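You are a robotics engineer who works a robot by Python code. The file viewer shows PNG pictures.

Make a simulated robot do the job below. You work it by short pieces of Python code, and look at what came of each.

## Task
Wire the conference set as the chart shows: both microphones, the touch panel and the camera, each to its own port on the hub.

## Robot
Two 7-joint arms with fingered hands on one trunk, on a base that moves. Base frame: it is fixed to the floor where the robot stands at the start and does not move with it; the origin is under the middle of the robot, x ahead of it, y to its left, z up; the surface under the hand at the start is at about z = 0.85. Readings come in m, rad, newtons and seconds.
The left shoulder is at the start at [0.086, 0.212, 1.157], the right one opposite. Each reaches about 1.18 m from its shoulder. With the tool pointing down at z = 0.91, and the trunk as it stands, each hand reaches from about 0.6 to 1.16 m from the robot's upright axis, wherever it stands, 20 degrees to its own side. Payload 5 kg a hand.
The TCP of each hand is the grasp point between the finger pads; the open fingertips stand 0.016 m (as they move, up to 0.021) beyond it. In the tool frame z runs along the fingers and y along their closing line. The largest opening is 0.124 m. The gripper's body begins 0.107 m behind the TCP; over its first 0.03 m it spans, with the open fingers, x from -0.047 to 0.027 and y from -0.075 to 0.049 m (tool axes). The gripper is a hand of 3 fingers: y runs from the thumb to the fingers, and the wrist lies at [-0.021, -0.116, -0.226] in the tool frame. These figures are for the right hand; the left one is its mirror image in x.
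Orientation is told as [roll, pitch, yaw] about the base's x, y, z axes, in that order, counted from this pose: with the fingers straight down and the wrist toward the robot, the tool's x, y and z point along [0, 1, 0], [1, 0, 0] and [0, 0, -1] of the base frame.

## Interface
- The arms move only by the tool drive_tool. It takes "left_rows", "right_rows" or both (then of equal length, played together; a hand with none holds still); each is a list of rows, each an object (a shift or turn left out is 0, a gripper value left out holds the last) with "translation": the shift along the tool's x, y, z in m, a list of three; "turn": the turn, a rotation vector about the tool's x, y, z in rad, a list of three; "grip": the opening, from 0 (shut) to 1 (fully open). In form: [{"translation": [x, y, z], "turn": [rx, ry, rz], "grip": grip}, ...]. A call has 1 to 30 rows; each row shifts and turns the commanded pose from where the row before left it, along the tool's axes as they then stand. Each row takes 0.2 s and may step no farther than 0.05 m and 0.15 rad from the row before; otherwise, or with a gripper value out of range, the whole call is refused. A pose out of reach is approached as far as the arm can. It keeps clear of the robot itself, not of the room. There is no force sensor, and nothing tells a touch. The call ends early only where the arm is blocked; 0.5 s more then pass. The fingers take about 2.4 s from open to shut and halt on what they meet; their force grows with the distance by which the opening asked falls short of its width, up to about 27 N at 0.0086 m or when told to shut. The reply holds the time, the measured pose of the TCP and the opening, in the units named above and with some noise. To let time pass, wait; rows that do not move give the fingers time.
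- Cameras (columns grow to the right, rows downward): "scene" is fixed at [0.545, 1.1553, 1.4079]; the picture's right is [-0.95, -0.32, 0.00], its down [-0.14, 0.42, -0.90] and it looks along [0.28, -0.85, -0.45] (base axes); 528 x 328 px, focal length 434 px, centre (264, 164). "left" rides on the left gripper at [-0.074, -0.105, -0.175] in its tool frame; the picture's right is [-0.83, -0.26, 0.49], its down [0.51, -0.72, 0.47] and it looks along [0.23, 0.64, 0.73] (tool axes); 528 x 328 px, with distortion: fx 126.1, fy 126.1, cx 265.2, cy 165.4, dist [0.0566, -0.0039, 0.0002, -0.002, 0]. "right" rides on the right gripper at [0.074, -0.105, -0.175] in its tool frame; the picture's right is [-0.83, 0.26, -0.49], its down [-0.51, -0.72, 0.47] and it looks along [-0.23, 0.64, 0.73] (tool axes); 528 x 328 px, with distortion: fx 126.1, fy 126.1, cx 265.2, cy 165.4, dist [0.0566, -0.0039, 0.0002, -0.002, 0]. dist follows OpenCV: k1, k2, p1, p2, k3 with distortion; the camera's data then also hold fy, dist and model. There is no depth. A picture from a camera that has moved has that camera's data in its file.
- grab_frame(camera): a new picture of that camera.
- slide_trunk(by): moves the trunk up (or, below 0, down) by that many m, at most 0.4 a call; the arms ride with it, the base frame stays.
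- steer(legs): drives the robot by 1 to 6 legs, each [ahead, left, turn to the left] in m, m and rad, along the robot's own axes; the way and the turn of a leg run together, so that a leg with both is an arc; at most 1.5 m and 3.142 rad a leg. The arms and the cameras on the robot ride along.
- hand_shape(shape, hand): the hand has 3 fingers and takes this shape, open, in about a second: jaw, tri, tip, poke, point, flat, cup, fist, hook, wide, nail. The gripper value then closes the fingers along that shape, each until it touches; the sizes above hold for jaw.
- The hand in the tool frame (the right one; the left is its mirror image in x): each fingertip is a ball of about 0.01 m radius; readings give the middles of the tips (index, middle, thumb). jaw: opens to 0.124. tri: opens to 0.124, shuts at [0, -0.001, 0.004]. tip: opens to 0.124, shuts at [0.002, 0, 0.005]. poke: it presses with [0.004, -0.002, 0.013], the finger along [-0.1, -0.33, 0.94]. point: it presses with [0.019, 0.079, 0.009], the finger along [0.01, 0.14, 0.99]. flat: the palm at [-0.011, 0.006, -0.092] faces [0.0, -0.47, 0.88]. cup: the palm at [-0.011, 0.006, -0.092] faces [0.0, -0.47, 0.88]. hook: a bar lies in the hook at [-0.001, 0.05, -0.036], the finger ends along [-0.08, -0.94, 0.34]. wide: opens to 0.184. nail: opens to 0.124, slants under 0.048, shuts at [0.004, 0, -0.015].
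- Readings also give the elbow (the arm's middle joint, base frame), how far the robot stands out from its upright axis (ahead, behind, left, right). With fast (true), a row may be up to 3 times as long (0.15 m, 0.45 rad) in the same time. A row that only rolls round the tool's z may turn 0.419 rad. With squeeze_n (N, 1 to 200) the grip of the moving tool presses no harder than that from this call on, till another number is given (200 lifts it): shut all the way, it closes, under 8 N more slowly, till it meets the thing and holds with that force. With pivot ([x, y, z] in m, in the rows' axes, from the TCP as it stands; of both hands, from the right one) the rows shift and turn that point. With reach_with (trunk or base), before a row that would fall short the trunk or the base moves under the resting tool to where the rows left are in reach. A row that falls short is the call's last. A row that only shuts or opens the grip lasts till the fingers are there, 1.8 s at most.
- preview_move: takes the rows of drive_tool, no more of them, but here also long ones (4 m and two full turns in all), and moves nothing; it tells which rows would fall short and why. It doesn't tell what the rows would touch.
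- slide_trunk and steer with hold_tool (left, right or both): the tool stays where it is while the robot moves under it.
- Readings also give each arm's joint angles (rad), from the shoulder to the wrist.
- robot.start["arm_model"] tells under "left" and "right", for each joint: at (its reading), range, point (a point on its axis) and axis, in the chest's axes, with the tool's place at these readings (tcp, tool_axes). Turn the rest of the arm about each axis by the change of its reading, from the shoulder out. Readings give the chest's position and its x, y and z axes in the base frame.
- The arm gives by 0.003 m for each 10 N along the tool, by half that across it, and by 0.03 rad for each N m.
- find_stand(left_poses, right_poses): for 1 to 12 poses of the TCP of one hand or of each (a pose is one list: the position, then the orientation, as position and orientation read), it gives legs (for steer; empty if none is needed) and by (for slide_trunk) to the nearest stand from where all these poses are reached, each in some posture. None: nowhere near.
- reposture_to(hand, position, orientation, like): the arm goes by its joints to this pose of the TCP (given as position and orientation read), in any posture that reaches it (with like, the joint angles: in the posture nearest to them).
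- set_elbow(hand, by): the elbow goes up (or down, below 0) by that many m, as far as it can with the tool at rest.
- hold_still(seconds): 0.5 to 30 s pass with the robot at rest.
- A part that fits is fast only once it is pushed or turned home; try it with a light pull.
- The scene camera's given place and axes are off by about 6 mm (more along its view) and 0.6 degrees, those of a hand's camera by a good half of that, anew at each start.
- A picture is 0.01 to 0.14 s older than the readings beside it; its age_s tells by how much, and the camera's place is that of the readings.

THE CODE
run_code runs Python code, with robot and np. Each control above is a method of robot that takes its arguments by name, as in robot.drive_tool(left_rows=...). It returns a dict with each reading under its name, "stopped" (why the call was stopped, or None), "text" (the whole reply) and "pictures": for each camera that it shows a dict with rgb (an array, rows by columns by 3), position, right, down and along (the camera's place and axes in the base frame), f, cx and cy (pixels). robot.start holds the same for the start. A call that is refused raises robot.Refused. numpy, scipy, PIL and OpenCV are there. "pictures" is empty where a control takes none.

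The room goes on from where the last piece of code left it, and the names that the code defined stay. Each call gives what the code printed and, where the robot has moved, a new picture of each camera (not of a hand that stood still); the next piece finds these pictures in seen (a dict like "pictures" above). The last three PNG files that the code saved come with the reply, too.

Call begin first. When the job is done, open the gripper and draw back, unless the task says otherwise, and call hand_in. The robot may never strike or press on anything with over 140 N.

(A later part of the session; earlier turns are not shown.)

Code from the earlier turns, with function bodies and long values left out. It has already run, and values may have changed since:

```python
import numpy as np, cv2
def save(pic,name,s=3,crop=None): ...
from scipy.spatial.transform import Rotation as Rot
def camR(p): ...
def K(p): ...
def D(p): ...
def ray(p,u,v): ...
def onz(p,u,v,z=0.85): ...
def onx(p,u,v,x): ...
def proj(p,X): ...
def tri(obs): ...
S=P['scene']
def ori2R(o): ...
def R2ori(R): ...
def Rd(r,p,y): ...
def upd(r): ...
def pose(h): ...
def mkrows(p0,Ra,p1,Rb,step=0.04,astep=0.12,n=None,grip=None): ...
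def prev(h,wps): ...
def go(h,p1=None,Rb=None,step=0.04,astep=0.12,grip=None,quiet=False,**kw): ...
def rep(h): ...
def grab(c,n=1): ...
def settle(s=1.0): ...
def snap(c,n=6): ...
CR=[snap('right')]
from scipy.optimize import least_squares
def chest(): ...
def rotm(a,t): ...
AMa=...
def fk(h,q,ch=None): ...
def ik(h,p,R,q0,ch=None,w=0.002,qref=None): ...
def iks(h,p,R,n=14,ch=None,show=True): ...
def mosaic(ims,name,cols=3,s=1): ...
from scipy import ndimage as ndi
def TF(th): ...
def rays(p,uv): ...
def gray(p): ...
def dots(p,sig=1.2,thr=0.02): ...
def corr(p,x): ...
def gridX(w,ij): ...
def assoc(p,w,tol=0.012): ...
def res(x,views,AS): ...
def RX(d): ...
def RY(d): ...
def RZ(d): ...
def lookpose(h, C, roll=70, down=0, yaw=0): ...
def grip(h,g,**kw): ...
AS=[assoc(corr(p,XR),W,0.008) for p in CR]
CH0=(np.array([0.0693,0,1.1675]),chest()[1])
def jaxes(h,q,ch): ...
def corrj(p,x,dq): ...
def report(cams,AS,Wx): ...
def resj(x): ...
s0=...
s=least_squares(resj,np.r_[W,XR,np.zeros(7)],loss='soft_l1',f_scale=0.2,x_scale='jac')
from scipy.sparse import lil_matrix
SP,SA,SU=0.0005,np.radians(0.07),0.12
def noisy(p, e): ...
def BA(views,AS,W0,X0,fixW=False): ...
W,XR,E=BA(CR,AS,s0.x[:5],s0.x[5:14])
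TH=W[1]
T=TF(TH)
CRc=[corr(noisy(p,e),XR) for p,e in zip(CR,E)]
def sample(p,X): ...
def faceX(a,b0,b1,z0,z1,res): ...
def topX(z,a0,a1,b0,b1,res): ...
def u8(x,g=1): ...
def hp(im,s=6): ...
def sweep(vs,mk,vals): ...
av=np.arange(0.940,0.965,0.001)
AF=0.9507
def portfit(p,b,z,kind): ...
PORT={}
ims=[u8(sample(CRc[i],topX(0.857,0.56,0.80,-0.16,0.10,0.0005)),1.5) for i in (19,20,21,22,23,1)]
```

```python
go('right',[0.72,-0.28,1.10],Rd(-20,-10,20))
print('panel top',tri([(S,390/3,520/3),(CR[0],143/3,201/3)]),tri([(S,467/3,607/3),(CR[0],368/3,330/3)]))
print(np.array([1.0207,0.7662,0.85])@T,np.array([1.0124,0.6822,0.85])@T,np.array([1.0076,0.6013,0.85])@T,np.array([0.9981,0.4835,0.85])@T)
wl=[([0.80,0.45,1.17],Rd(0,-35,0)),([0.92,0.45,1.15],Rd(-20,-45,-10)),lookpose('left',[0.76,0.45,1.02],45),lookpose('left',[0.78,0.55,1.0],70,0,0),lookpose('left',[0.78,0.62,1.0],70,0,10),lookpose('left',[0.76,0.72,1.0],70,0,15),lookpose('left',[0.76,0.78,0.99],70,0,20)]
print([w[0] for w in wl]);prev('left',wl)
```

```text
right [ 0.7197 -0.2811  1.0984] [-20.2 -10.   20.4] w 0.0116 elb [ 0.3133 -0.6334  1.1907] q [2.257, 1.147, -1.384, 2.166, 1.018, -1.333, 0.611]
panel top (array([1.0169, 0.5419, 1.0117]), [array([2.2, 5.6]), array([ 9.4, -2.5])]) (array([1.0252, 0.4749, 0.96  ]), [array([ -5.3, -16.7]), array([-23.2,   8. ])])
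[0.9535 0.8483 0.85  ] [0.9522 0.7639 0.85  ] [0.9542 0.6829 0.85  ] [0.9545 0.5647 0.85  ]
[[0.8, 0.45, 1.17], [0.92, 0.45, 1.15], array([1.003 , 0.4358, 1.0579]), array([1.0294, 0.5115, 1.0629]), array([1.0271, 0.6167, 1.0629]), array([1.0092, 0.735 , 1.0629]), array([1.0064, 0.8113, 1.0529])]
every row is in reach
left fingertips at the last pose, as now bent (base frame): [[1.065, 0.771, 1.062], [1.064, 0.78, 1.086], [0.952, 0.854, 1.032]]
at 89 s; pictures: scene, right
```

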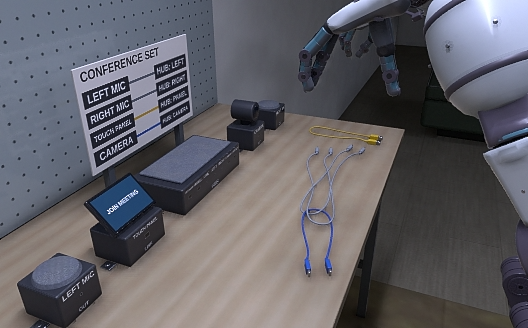

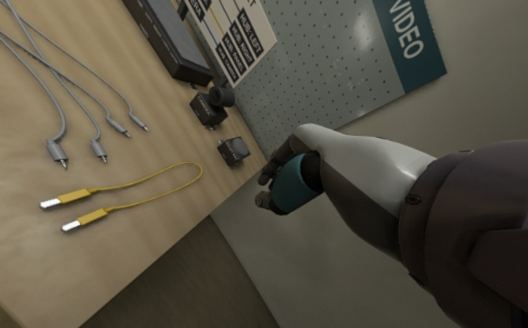

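```python
a1=tri([(S,390/3,520/3),(CR[0],368/3,330/3)]);a2=tri([(S,255/3,608/3),(CR[0],143/3,201/3)]);a3=tri([(S,467/3,607/3),(CR[0],215/3,382/3)])
print(a1,a1[0]@T,a2,a2[0]@T,a3,a3[0]@T)
if a1[0][2]<1.01:
    CL=[]
    for i,(p,R) in enumerate(wl):
        go('left',p,R,step=0.03,grip=0.1);settle(1.5);CL.append(snap('left'))
    mosaic(CL,'m.png')
```

```text
(array([1.0666, 0.4815, 0.9854]), [array([0. , 0.1]), array([ 0.1, -0. ])]) [1.0229 0.5684 0.9854] (array([1.0757, 0.6108, 0.9873]), [array([-0.,  0.]), array([ 0., -0.])]) [1.0213 0.698  0.9873] (array([1.0093, 0.4868, 0.9285]), [array([0.1, 0.1]), array([ 0.2, -0.1])]) [0.9653 0.5689 0.9285]
left [0.8015 0.4485 1.171 ] [ -0.2 -34.8   0.1] w 0.0149 elb [0.2691 0.6321 1.0151] q [1.332, 1.089, -0.213, 1.967, 0.824, -1.136, 0.497]
left [0.9204 0.4531 1.1496] [-20.1 -45.  -10.1] w 0.0121 elb [0.3429 0.572  0.9722] q [1.405, 0.871, -0.182, 1.456, 1.489, -0.829, -0.22]
left [1.0068 0.4337 1.0603] [ 59.4 -34.6 -48.3] w 0.0121 elb [0.3628 0.5241 0.9189] q [1.337, 0.742, -0.368, 1.545, 0.501, -0.51, -0.422]
left [1.025  0.511  1.0631] [ 77.8 -15.7 -55.9] w 0.0121 elb [0.3519 0.5728 0.9868] q [1.471, 0.895, -0.62, 1.412, 0.567, -0.34, -0.723]
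left [1.024  0.6185 1.0613] [ 77.5 -15.9 -46.4] w 0.0122 elb [0.3514 0.5746 0.9849] q [1.463, 0.899, -0.539, 1.292, 0.478, -0.347, -0.693]
left [1.0102 0.7393 1.0618] [ 77.9 -15.7 -40.9] w 0.0122 elb [0.3405 0.5961 1.0227] q [1.545, 0.976, -0.634, 1.107, 0.6, -0.237, -0.752]
left [1.0082 0.8111 1.0532] [ 77.8 -15.8 -36.4] w 0.0122 elb [0.3509 0.5973 1.0447] q [1.639, 0.981, -0.744, 0.93, 0.684, -0.154, -0.801]
at 112 s; pictures: scene, left, m.png
```

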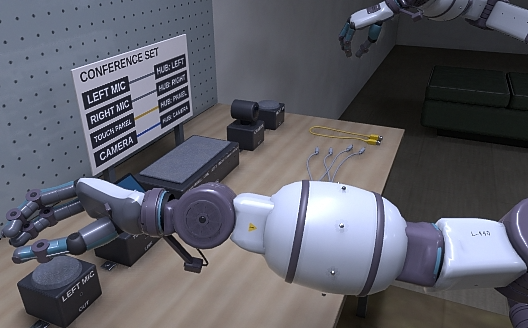

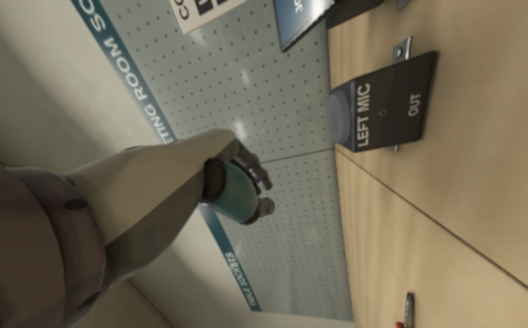

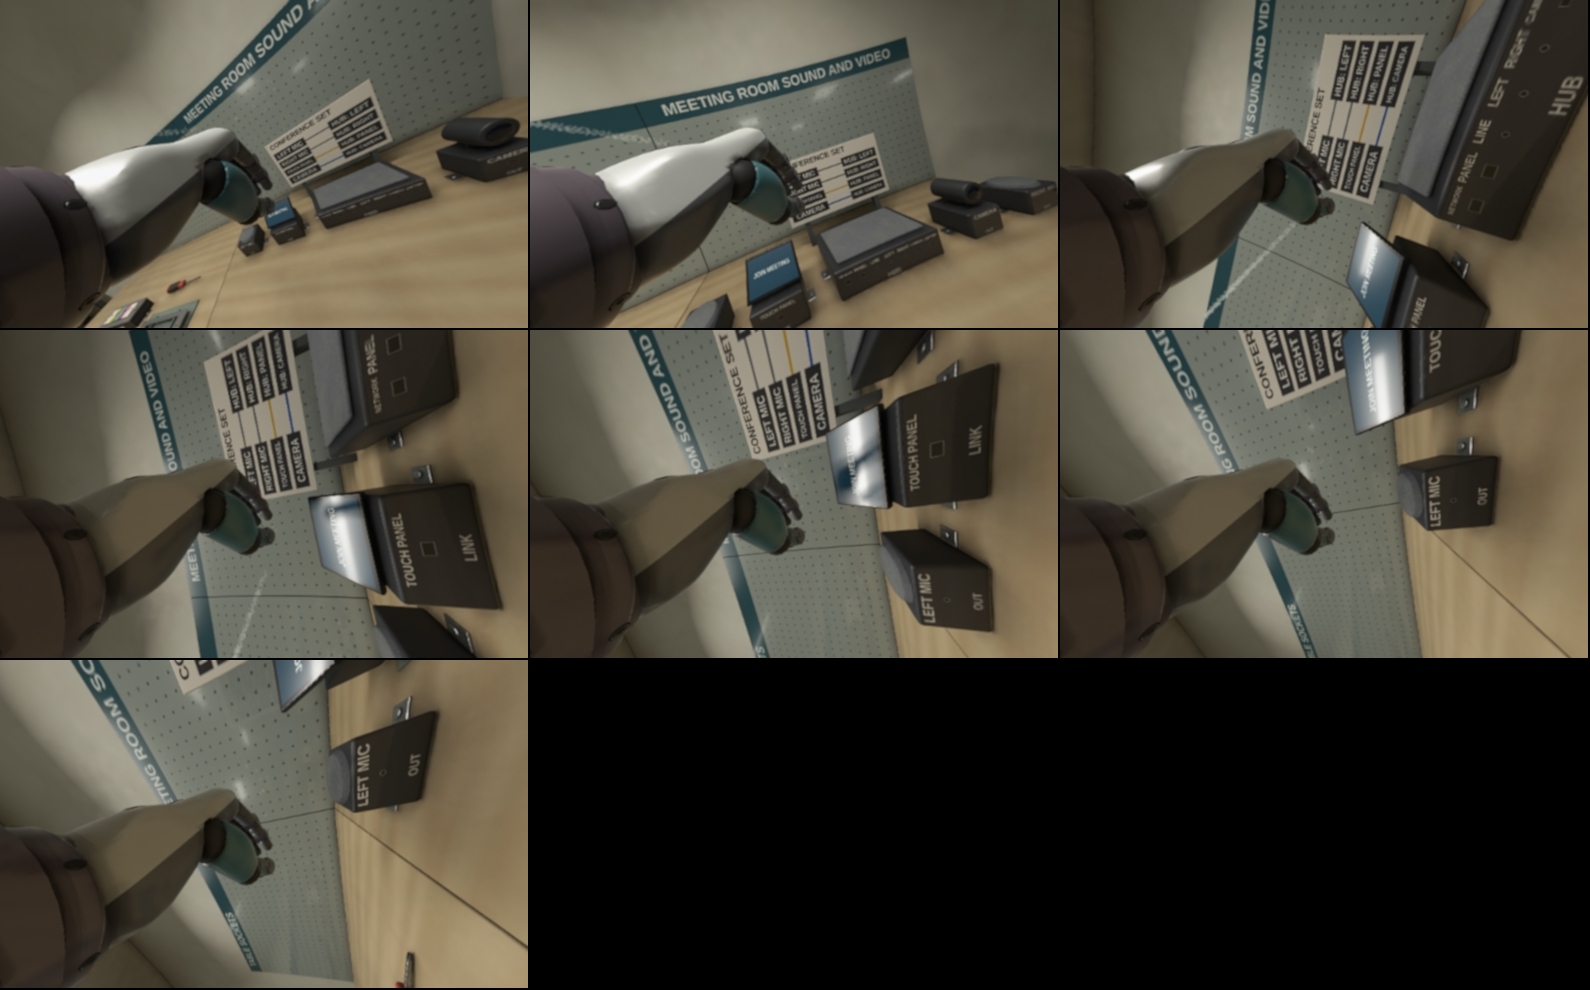

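```python
n0=len(CL)
for C,ro,dn in [([0.62,0.62,1.04],70,25),([0.54,0.57,0.97],70,25),([0.56,0.52,1.0],70,35),([0.58,0.40,1.03],70,40),([0.60,0.25,1.05],70,45)]:
    go('left',*lookpose('left',C,ro,dn),step=0.03);settle(1.5);CL.append(snap('left'))
mosaic(CL[n0:],'m.png')
for p in CL: p['dots']=dots(p,1.4,0.012)
XL=np.zeros(9)
for tol in (0.014,0.008):
    ASL=[assoc(corr(p,XL),W,tol) for p in CL];print([len(a[0]) for a in ASL])
    _,XL,EL=BA(CL,ASL,W,XL,fixW=True)
CLc=[corr(noisy(p,e),XL) for p,e in zip(CL,EL)]
for nm,b,kind in [('hPANEL',0.432,'r'),('hLEFT',0.3535,'o'),('PANEL',0.625,'r'),('LMIC',0.806,'o')]:
    o=[portfit(CLc[i],b,0.8888,kind) for i in range(1,7)];o=np.array([x for x in o if x and x[0]>0.4])
    print(nm,o)
```

```text
left [0.8853 0.5935 1.0094] [ 58.7   0.4 -53. ] w 0.0122 elb [0.2409 0.6616 1.0831] q [1.564, 1.267, -0.869, 1.611, 1.098, -0.616, -0.881]
left [0.7985 0.5504 0.9415] [ 58.6   0.4 -53.4] w 0.0122 elb [0.1718 0.681  1.1039] q [1.33, 1.431, -0.855, 1.885, 0.771, -0.501, -0.463]
left [0.8075 0.4988 0.9375] [ 50.6   7.4 -53.9] w 0.0122 elb [0.2204 0.6639 1.0752] q [1.452, 1.297, -0.86, 1.88, 0.935, -0.817, -0.623]
left [0.8089 0.3774 0.9477] [ 47.1  10.3 -54.6] w 0.0122 elb [0.2992 0.6264 1.0429] q [1.543, 1.105, -0.887, 1.965, 0.826, -1.107, -0.485]
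left [0.8136 0.2293 0.9493] [ 43.3  13.4 -55.1] w 0.0122 elb [0.4046 0.5445 1.0209] q [1.663, 0.831, -0.983, 1.963, 0.74, -1.386, -0.342]
[159, 154, 109, 117, 78, 113, 127, 108, 130, 158, 171, 124]
W [ 1.2707 -0.0832  0.9119  1.4395  0.04  ] -4.764255530487131 t [-0.1776 -1.9903  5.9816] r [0.0101 0.0146 0.1965] intr [ 0.0014 -0.2794 -0.356 ] 
sd [1000000. 1000000. 1000000. 1000000. 1000000.] [0.276  0.2556 0.3601] [0.0218 0.0218 0.0205] [0.0006 0.0466 0.0385] rms 1.4766377251676406
noise [0.6782 0.5779 0.6353] [0.0399 0.07   0.0564]
[158, 152, 107, 115, 78, 113, 127, 100, 129, 155, 170, 122]
W [ 1.2707 -0.0832  0.9119  1.4395  0.04  ] -4.764255530487131 t [-0.1069 -1.9986  5.9468] r [0.0099 0.0113 0.1967] intr [ 0.0015 -0.2691 -0.3564] 
sd [1000000. 1000000. 1000000. 1000000. 1000000.] [0.2764 0.2558 0.3602] [0.0218 0.0218 0.0205] [0.0006 0.0467 0.0386] rms 1.1874195943592107
noise [0.652  0.5922 0.6194] [0.0388 0.069  0.0554]
hPANEL [[0.7187 0.4313 0.8887 0.014  0.0096]]
hLEFT [[0.6743 0.353  0.8886 0.0052 0.0052]]
PANEL [[0.4227 0.628  0.8887 0.0152 0.0096]
 [0.4264 0.628  0.8888 0.0152 0.01  ]]
LMIC []
at 126 s; pictures: scene, left, m.png
```

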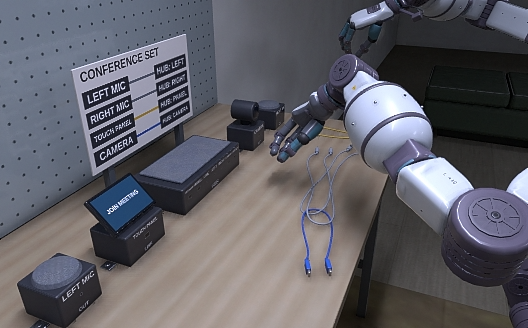

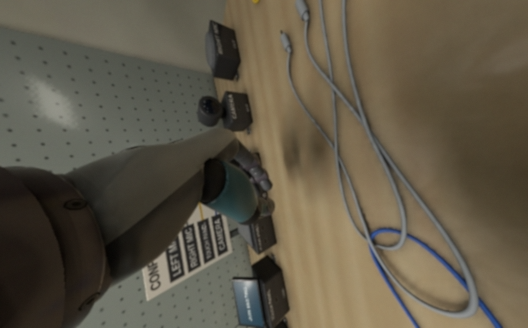

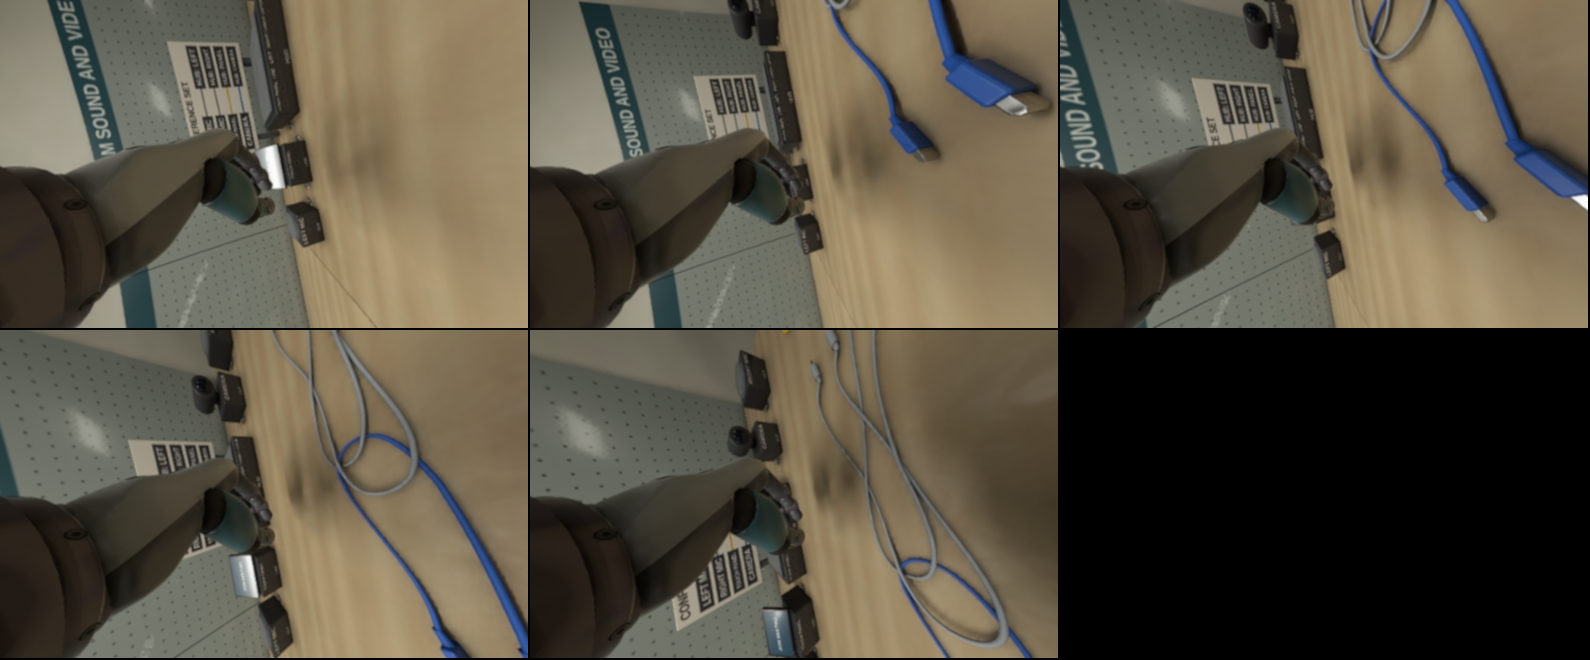

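```python
for nm,b,kind in [('PANEL',0.632,'r'),('PANEL',0.635,'r'),('LMIC',0.812,'o'),('LMIC',0.815,'o')]:
    o=[portfit(CLc[i],b,0.8888,kind) for i in range(1,7)];o=np.array([x for x in o if x and x[0]>0.4])
    print(nm,o)
ims=[u8(sample(CLc[i],topX(0.855,0.55,0.80,-0.03,0.63,0.0005)),1.3) for i in (11,10)]+[u8(sample(CRc[7],topX(0.855,0.55,0.80,-0.03,0.63,0.0005)),1.5)]
mosaic(ims,'m.png',1)
ims=[u8(sample(CLc[i],topX(0.857,0.56,0.67,0.51,0.63,0.00025)),1.3) for i in (8,9)]+[u8(sample(CRc[i],topX(0.857,0.56,0.67,-0.15,-0.03,0.00025)),1.3) for i in (22,23)]
mosaic(ims,'m2.png',4)
```

```text
PANEL [[0.4063 0.6333 0.8889 0.0148 0.0104]
 [0.7367 0.6334 0.8887 0.0136 0.0096]
 [0.7555 0.633  0.8888 0.014  0.01  ]]
PANEL [[0.4069 0.6333 0.8889 0.0148 0.0104]
 [0.7368 0.6334 0.8887 0.0136 0.0096]
 [0.7555 0.633  0.8888 0.014  0.01  ]]
LMIC [[0.6284 0.8133 0.8888 0.0054 0.0054]
 [0.6228 0.8133 0.8888 0.0054 0.0054]
 [0.6321 0.8127 0.8887 0.0052 0.0052]]
LMIC [[0.6284 0.8133 0.8888 0.0054 0.0054]
 [0.6228 0.8133 0.8888 0.0054 0.0054]
 [0.6321 0.8127 0.8887 0.0052 0.0052]]
at 126 s; pictures: m.png, m2.png
```

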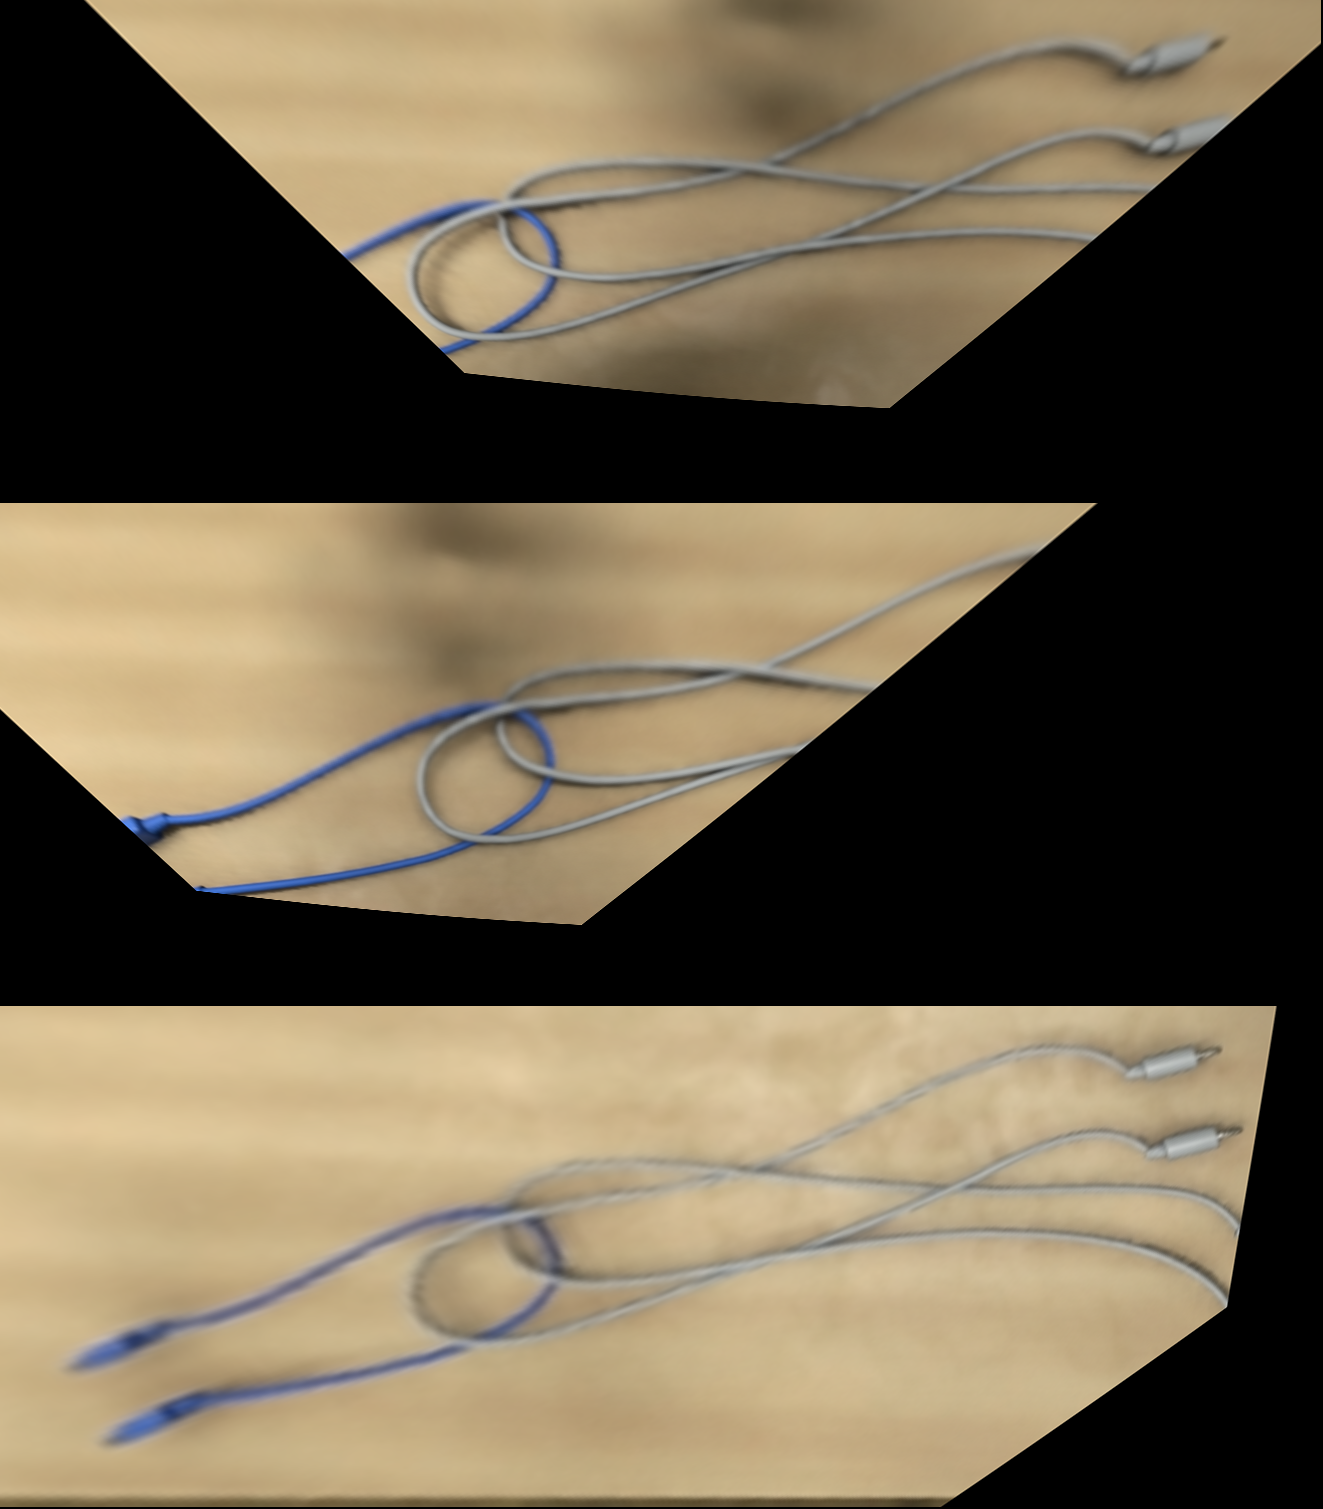

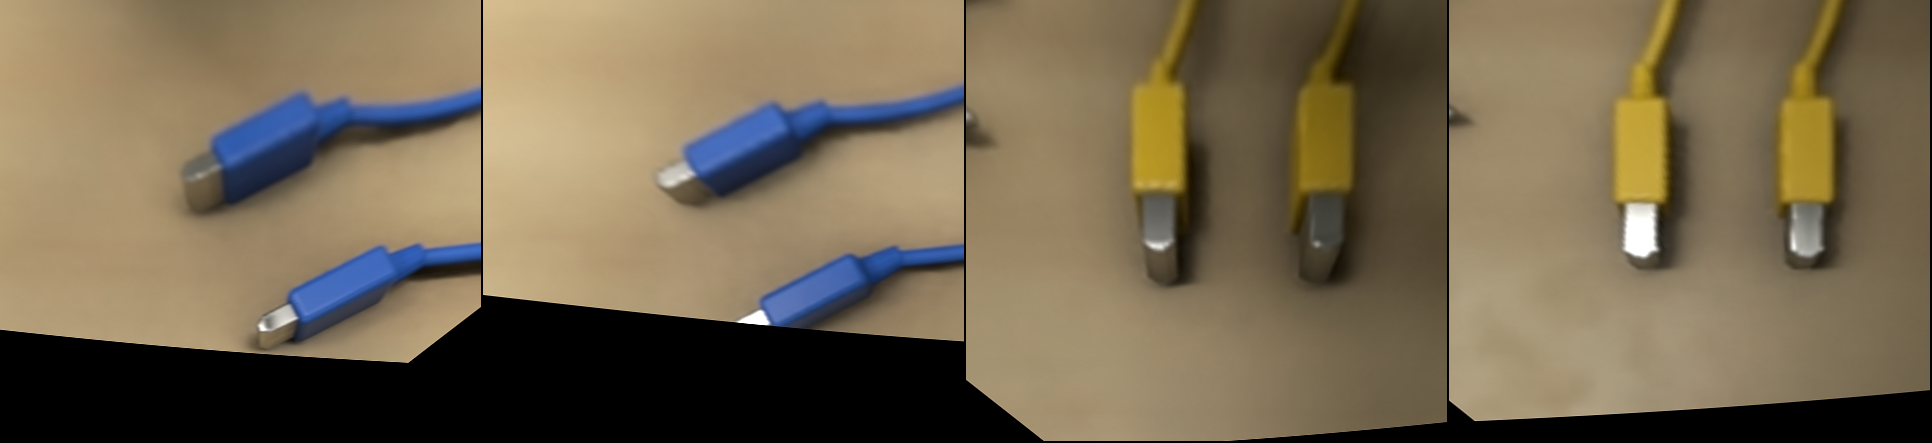

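```python
PORT['PANEL']=np.array([AF,0.6331,0.8889]);PORT['LMIC']=np.array([AF,0.8131,0.8889])
go('left',[0.78,0.40,1.10],Rd(0,0,-30))
for sh in ('tip','tri','nail'):
    r=upd(robot.hand_shape(shape=sh,hand='right'));print(sh,r['right_grip_width'],r['right_fingertips'])
    for g in (0.35,0.2,0.1,0.0):
        r=grip('right',g);r=settle(0.5);print('  ',g,r['right_grip_width'],r['right_fingertips'])
```

```text
left [0.7794 0.4012 1.1036] [ -0.6   0.  -29.9] w 0.0122 elb [0.3493 0.6065 1.0784] q [1.738, 1.011, -0.606, 1.634, 1.408, -1.546, -0.051]
tip 0.111 [[0.0009, 0.0697, 0.0035], [-0.0133, -0.0038, -0.0562], [-0.0009, -0.0709, 0.0031]]
   0.35 0.044 [[0.0016, 0.0308, 0.0053], [-0.0128, -0.0049, -0.0568], [-0.0001, -0.0331, 0.0029]]
   0.2 0.0252 [[0.0019, 0.0217, 0.0052], [-0.0128, -0.0049, -0.0568], [0.0002, -0.0236, 0.004]]
   0.1 0.0102 [[0.0029, 0.0169, 0.0056], [-0.0128, -0.0037, -0.056], [0.0, -0.0178, 0.0041]]
   0.0 0.0001 [[0.0044, 0.0066, 0.0059], [-0.0129, -0.0034, -0.0657], [-0.0002, -0.0075, 0.0021]]
tri 0.1166 [[0.0109, 0.0655, 0.0053], [-0.0128, 0.0684, 0.0041], [0.0, -0.0691, 0.0032]]
   0.35 0.0452 [[0.0128, 0.0307, 0.0048], [-0.0121, 0.0323, 0.0054], [0.0002, -0.0331, 0.0032]]
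   0.2 0.0257 [[0.0117, 0.0219, 0.0048], [-0.0124, 0.0222, 0.0052], [-0.0005, -0.0229, 0.0031]]
   0.1 0.0119 [[0.0127, 0.0144, 0.0047], [-0.0117, 0.0157, 0.0054], [0.0001, -0.017, 0.0043]]
   0.0 0.0002 [[0.0135, 0.0059, 0.0045], [-0.0111, 0.0021, 0.0029], [0.0019, -0.003, 0.002]]
nail 0.1126 [[0.0026, 0.0658, 0.005], [-0.0142, -0.004, -0.0554], [0.0, -0.069, 0.0025]]
   0.35 0.0424 [[0.0036, 0.0305, -0.0144], [-0.0135, -0.0038, -0.0567], [0.0033, -0.0318, -0.0158]]
   0.2 0.0244 [[0.0036, 0.0219, -0.0136], [-0.0135, -0.0038, -0.0567], [0.0027, -0.0226, -0.0167]]
   0.1 0.0118 [[0.0052, 0.0162, -0.014], [-0.0135, -0.0038, -0.0567], [0.003, -0.0177, -0.0161]]
   0.0 0.0 [[0.0067, 0.0043, -0.0152], [-0.0127, -0.005, -0.064], [0.0024, -0.0075, -0.0163]]
at 155 s; pictures: scene, right, left
```

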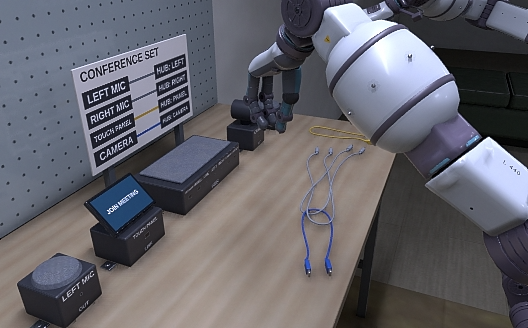

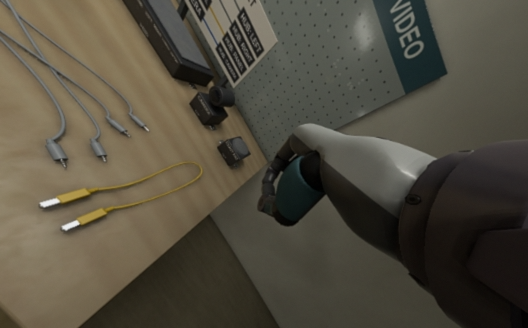

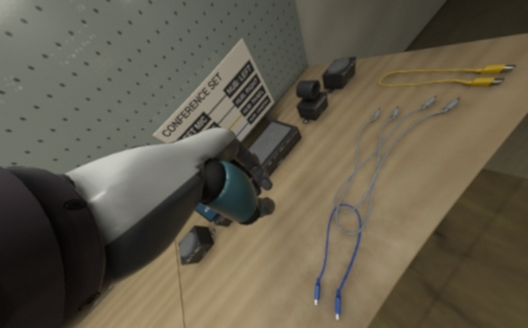

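```python
upd(robot.hand_shape(shape='tip',hand='left'));grip('left',0.12)
upd(robot.hand_shape(shape='tip',hand='right'));grip('right',0.1)
pr=lookpose('right',[0.66,0.22,1.08],0,10,-10)
print(pr[0])
prev('left',[([0.79,0.26,1.05],Rd(0,0,-95))]);prev('right',[([0.80,-0.10,1.10],Rd(0,-35,0)),pr])
```

```text
[0.8471 0.0422 1.024 ]
every row is in reach
left fingertips at the last pose, as now bent (base frame): [[0.786, 0.243, 1.042], [0.803, 0.262, 1.104], [0.791, 0.277, 1.043]]
every row is in reach
right fingertips at the last pose, as now bent (base frame): [[0.864, 0.041, 1.033], [0.805, 0.04, 1.066], [0.839, 0.044, 1.013]]
at 162 s; pictures: scene, right, left
```

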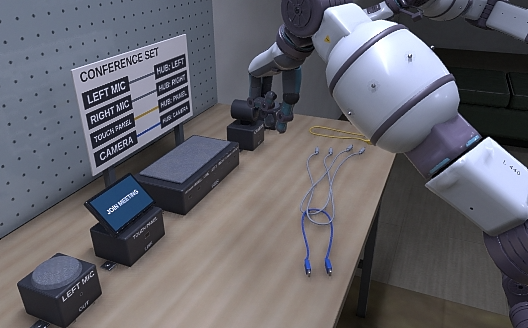

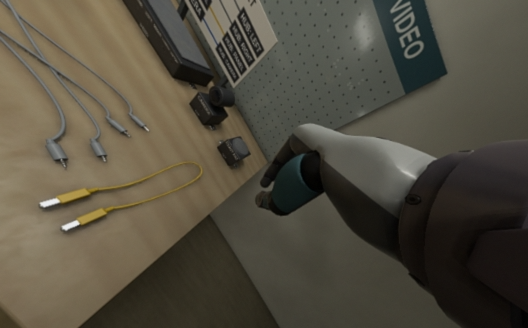

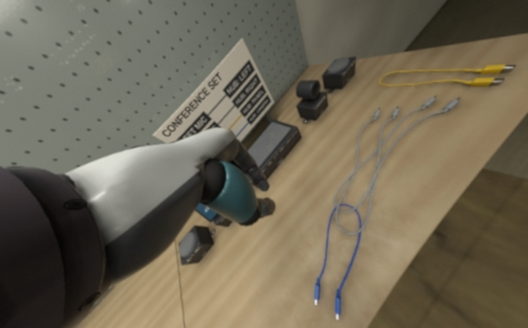

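```python
XC={'left':XL,'right':XR}
def reg(p,show=False):
    # register a hand-camera picture to the pegboard
    h=p['cam'];p['dots']=dots(p) if h=='right' else dots(p,1.4,0.012);e=np.zeros(6)
    for tol in (0.010,0.006):
        ij,uv=assoc(corr(noisy(p,e),XC[h]),W,tol)
        if len(ij)<8: break
        X=gridX(W,ij)
        def f(e):
            r=(proj(corr(noisy(p,e),XC[h]),X)-uv).ravel()/0.15
            r=np.sign(r)*np.sqrt(8*(np.sqrt(1+r*r/4)-1));return np.r_[r,e[:3]/0.0006,e[3:]/SA]
        e=least_squares(f,e,x_scale=[1e-3]*6).x
    q=corr(noisy(p,e),XC[h]);q['e']=e;q['nd']=len(ij)
    if show: print(h,'dots',len(ij),(e[:3]*1000).round(2),np.degrees(e[3:]).round(2))
    return q
def look(h,n=6,show=False): return reg(snap(h,n),show)
def vcam(p,X,half=0.04,n=400,up=(0,0,1)):
    d=np.array(X,float)-p['position'];L=np.linalg.norm(d);d/=L;r=np.cross(d,up);r/=np.linalg.norm(r);dn=np.cross(d,r)
    return dict(position=p['position'],right=r,down=dn,along=d,f=L*n/2/half,cx=(n-1)/2,cy=(n-1)/2,n=n)
def vview(p,X,half=0.04,n=400,up=(0,0,1),g=None):
    v=vcam(p,X,half,n,up);yy,xx=np.mgrid[:n,:n]
    Pn=p['position']+0.2*(v['along']+((xx-v['cx'])/v['f'])[...,None]*v['right']+((yy-v['cy'])/v['f'])[...,None]*v['down'])
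    im=sample(p,Pn);v['rgbf']=im
    g=g or 235/max(np.percentile(im,99),60)
    v['rgb']=u8(255*(np.clip(im*g,0,255)/255)**0.8);return v
go('left',[0.79,0.26,1.05],Rd(0,0,-95));go('right',[0.80,-0.10,1.10],Rd(0,-35,0));go('right',*pr);settle()
p=look('right',show=True);v1=vview(p,pose('left')[0]+[0,0,0.03],0.07,600)
upd(robot.hand_shape(shape='nail',hand='left'));grip('left',0.12);settle()
p=look('right');v2=vview(p,pose('left')[0]+[0,0,0.03],0.07,600)
mosaic([v1,v2],'m.png',2)
```

```text
left [0.7876 0.2567 1.0472] [ -0.1   0.5 -95.2] w 0.0155 elb [0.4577 0.4955 1.0532] q [1.792, 0.688, -0.686, 1.365, 1.735, -1.833, -0.981]
right [ 0.8011 -0.0985  1.1018] [  0.4 -35.4  -0.4] w 0.0124 elb [ 0.4393 -0.5387  1.1515] q [2.112, 0.815, -1.393, 2.147, 0.414, -1.393, 1.365]
right [0.844  0.041  1.0258] [ -0.5 -42.7 -14.2] w 0.0124 elb [ 0.5402 -0.3565  1.1063] q [2.023, 0.38, -1.539, 1.88, 0.073, -1.752, 1.574]
right dots 84 [-0.47  0.34 -1.07] [0.02 0.08 0.  ]
at 174 s; pictures: scene, right, left, m.png
```

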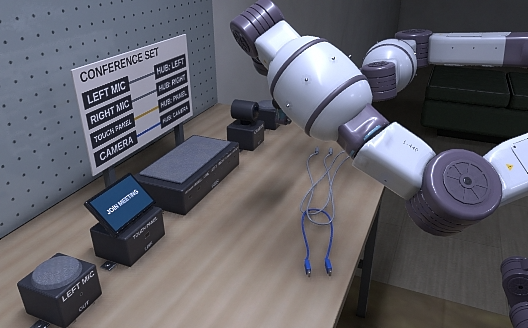

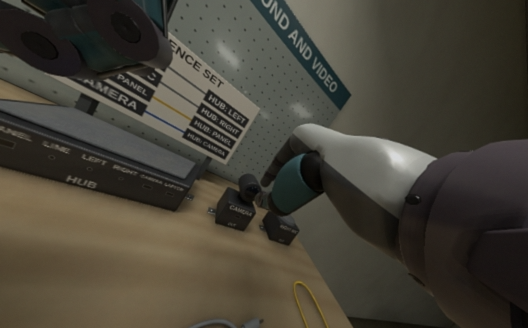

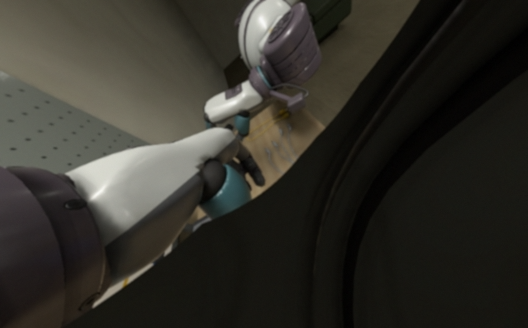

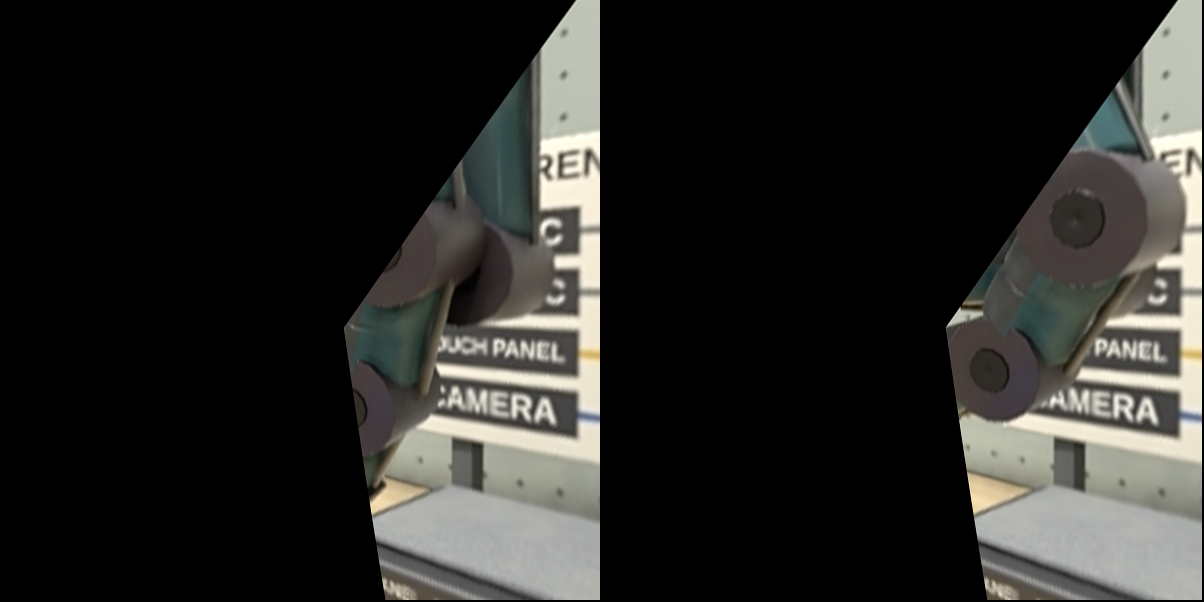

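```python
def Rins(h,tilt,yaw=0,roll=0):
    # closing line along the face, fingers pointing down and 'tilt' degrees toward the wall
    return T@RZ(yaw)@RX(roll)@RY(-tilt)@Rd(0,0,-90 if h=='left' else 90)
go('left',[0.84,0.21,0.99],Rins('left',20),step=0.02);settle()
p=look('right',show=True);v2=vview(p,pose('left')[0]+[0,0,0.02],0.06,600)
upd(robot.hand_shape(shape='tip',hand='left'));grip('left',0.1);r=settle();print(r['left_fingertips'],r['left_grip_width'])
p=look('right');v1=vview(p,pose('left')[0]+[0,0,0.02],0.06,600)
mosaic([v1,v2],'m.png',2)
```

```text
left [0.8404 0.2106 0.9892] [ 19.9   0.1 -94.8] w 0.0144 elb [0.4367 0.4996 1.0031] q [1.658, 0.693, -0.668, 1.511, 1.553, -1.503, -1.141]
right dots 80 [-0.55  0.29 -1.24] [0.02 0.07 0.  ]
[[-0.0023, 0.016, 0.0048], [0.0125, -0.0037, -0.0566], [0.0001, -0.017, 0.0044]] 0.0109
at 181 s; pictures: scene, left, m.png
```

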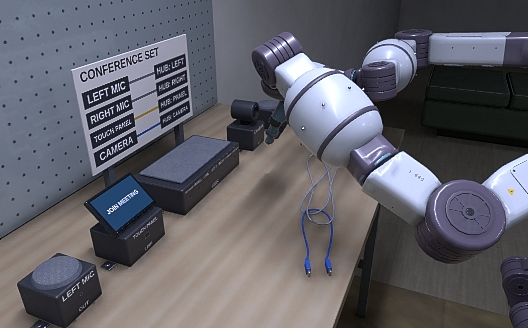

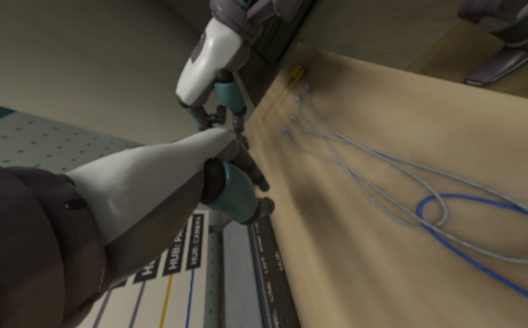

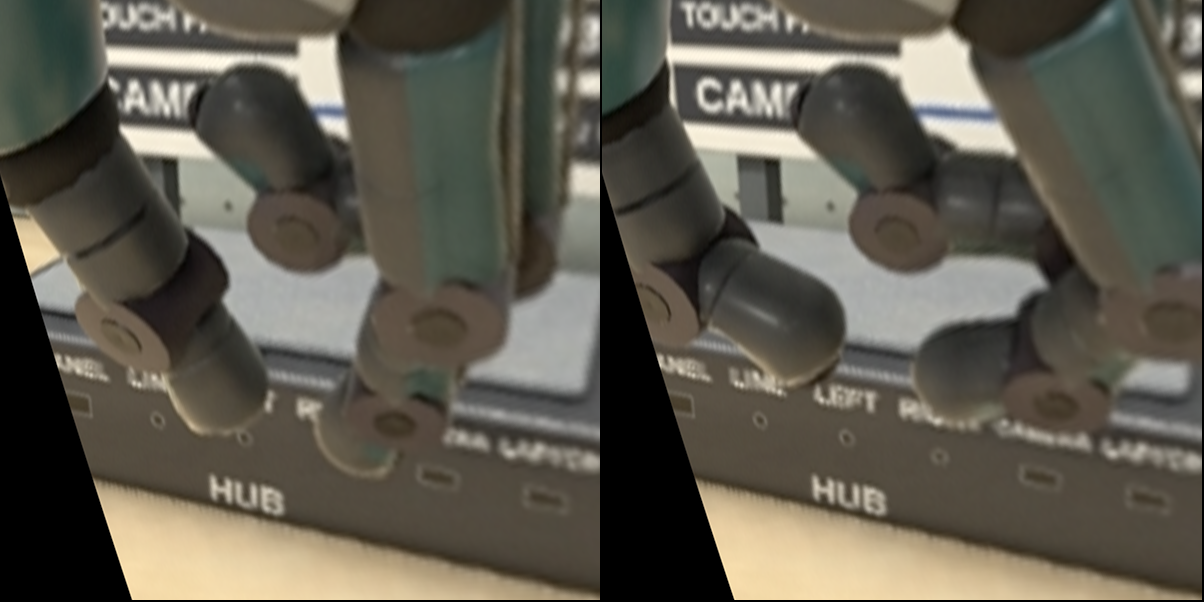

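```python
go('left',[0.80,0.35,1.10],Rins('left',20,30));go('left',[0.75,0.58,1.15],Rd(0,-10,-30))
ims=[]
for C in ([0.62,0.20,1.0],[0.60,0.30,1.0]):
    go('right',*lookpose('right',C,65,30),step=0.03);settle();p=look('right',show=True)
    ims.append(u8(sample(p,topX(0.856,0.62,0.75,0.12,0.45,0.00025)),1.6))
mosaic(ims,'m.png',1)
```

```text
left [0.8002 0.3461 1.1033] [ 20.1  -0.4 -64.6] w 0.0109 elb [0.371  0.5792 1.059 ] q [1.709, 0.923, -0.572, 1.676, 1.44, -1.503, -0.672]
left [0.7522 0.5848 1.1457] [ -0.1  -9.9 -30. ] w 0.011 elb [0.2703 0.6504 1.0925] q [1.641, 1.189, -0.401, 1.424, 1.597, -1.475, -0.405]
right [0.8362 0.0812 0.9491] [-51.8   0.2  41.9] w 0.0124 elb [ 0.5531 -0.2998  1.1931] q [2.238, 0.26, -1.789, 1.735, 0.565, -1.438, 0.6]
right dots 142 [ 0.66 -0.86 -0.78] [ 0.05  0.04 -0.05]
right [0.8228 0.1785 0.9494] [-51.6   0.6  41.7] w 0.0124 elb [ 0.5652 -0.2087  1.1871] q [2.206, 0.061, -1.763, 1.58, 0.59, -1.492, 0.607]
right dots 175 [ 0.89 -1.12  0.83] [ 0.02 -0.02  0.  ]
at 192 s; pictures: scene, right, left, m.png
```

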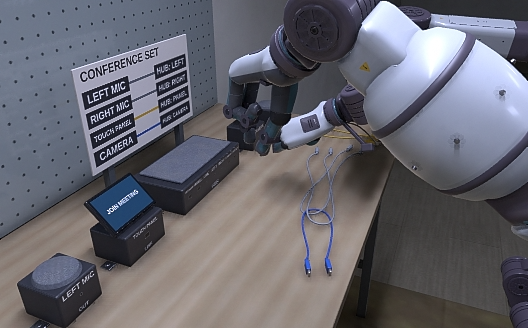

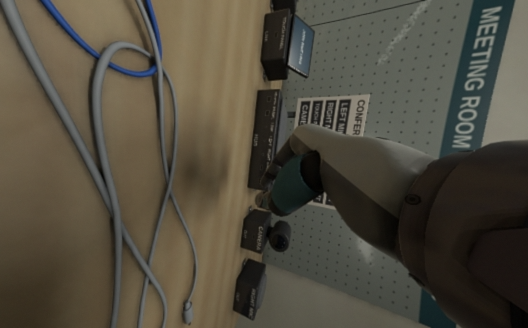

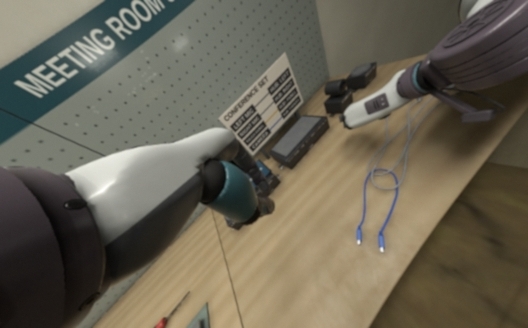

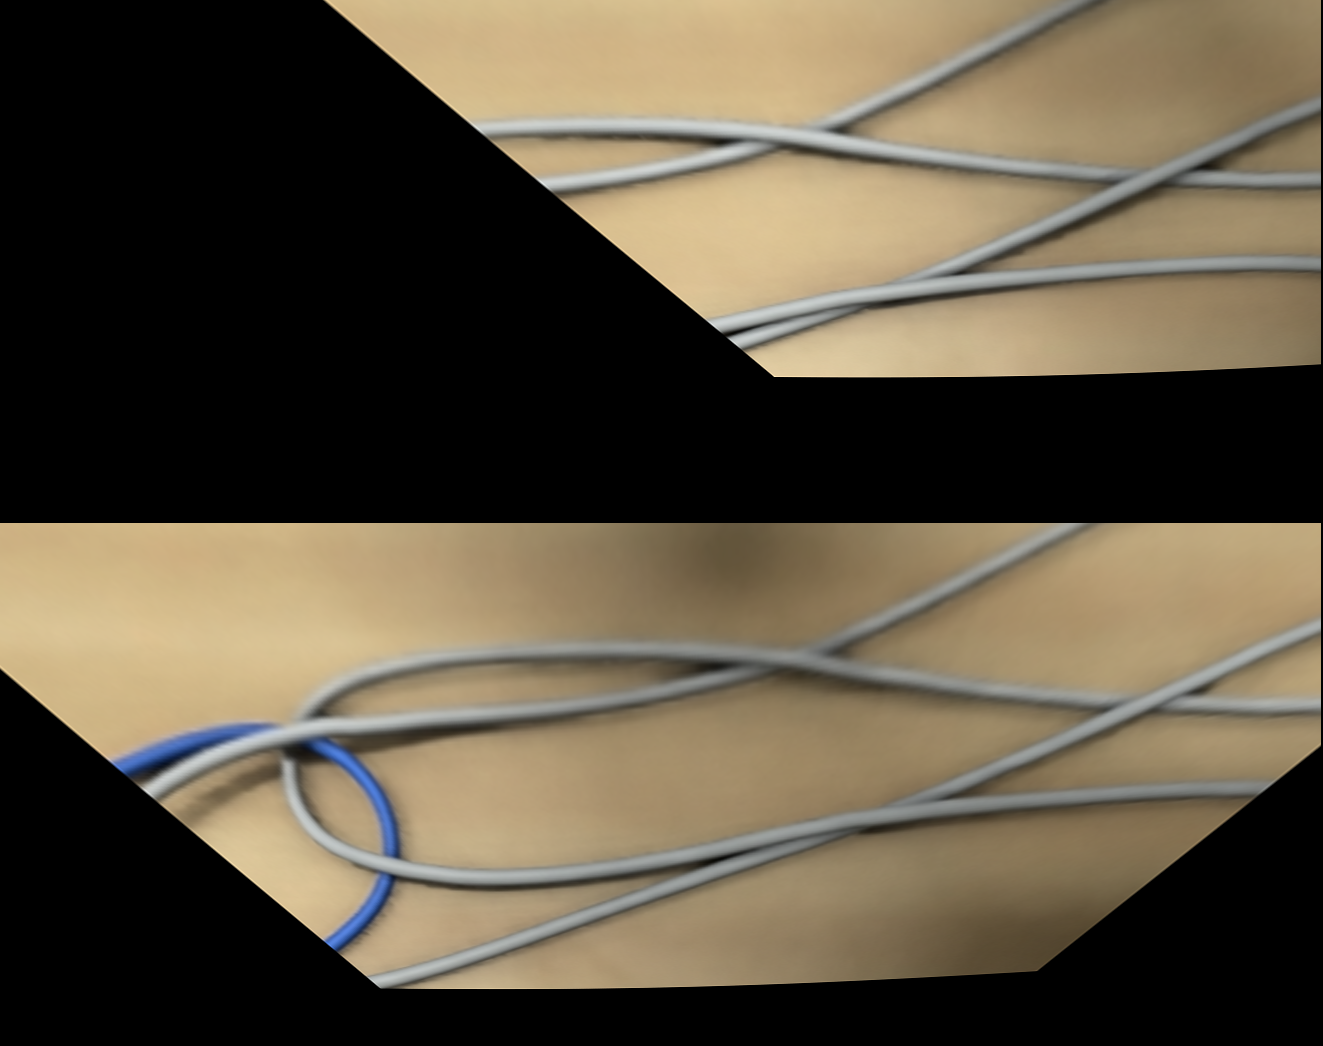

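```python
def tb(a,b,z): return T@np.array([a,b,z],float)
def grid_on(v,step=50):
    im=v['rgb'].copy() if isinstance(v,dict) else v.copy();H,Wd=im.shape[:2]
    for k in range(0,max(H,Wd),step):
        c=(255,255,0)
        if k<Wd: cv2.line(im,(k,0),(k,6),c,1);cv2.line(im,(k,H-7),(k,H-1),c,1)
        if k<H: cv2.line(im,(0,k),(6,k),c,1);cv2.line(im,(Wd-7,k),(Wd-1,k),c,1)
    return im
# plug models: x along the plug, origin at the body's front face
PM={'g':dict(kind='o',L=0.026,r=0.006,l=0.014,rp=0.00175,ls=0.009),
    'b':dict(kind='r',L=0.026,w=0.016,h=0.009,l=0.012,wp=0.012,hp=0.0045,ls=0.009),
    'y':dict(kind='r',L=0.026,w=0.016,h=0.012,l=0.014,wp=0.0117,hp=0.008,ls=0.009)}
def circ(x,r,n=40): t=np.linspace(0,2*np.pi,n);return np.c_[np.full(n,x),r*np.cos(t),r*np.sin(t)]
def boxl(x0,x1,w,h):
    c=np.array([[1,1],[1,-1],[-1,-1],[-1,1],[1,1]])*[w/2,h/2]
    return [np.c_[np.full(5,x0),c],np.c_[np.full(5,x1),c]]+[np.array([[x0,*k],[x1,*k]]) for k in c[:4]]
def wire(m,cam):
    if m['kind']=='r': return boxl(-m['L'],0,m['w'],m['h'])+boxl(0,m['l'],m['wp'],m['hp'])
    n=np.array([0,-cam[2],cam[1]]);n/=np.linalg.norm(n);o=[circ(0,m['r']),circ(-m['L'],m['r']),circ(m['l'],m['rp'])]
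    for s in (1,-1): o+=[np.array([[-m['L'],0,0],[0,0,0]])+s*n*m['r'],np.array([[0,0,0],[m['l'],0,0]])+s*n*m['rp']]
    return o
def draw(v,lines,col=(255,0,0),im=None):
    im=v['rgb'].copy() if im is None else im
    for l in lines: cv2.polylines(im,[np.round(proj(v,l)*16).astype(np.int32)],False,col,1,cv2.LINE_AA,4)
    return im
def drawplug(v,k,o,R,im=None,col=(255,0,0)): return draw(v,[l@R.T+o for l in wire(PM[k],R.T@(v['position']-o))],col,im)
G={'g1':(tb(0.7735,0.0335,0.857),T@RZ(-75)),'g2':(tb(0.7335,0.0235,0.857),T@RZ(-75)),'g3':(tb(0.682,-0.0235,0.857),T@RZ(-97)),'g4':(tb(0.6435,-0.018,0.857),T@RZ(-98))}
ims=[]
for g,i in [('g1',19),('g1',20),('g1',7),('g2',20),('g4',21),('g4',22),('g4',23),('g3',21)]:
    o,R=G[g];v=vview(CRc[i],o-0.008*R[:,0],0.03,390);ims.append(drawplug(v,'g',o,R))
mosaic(ims,'m.png',4)
```

```text
at 192 s; pictures: m.png
```

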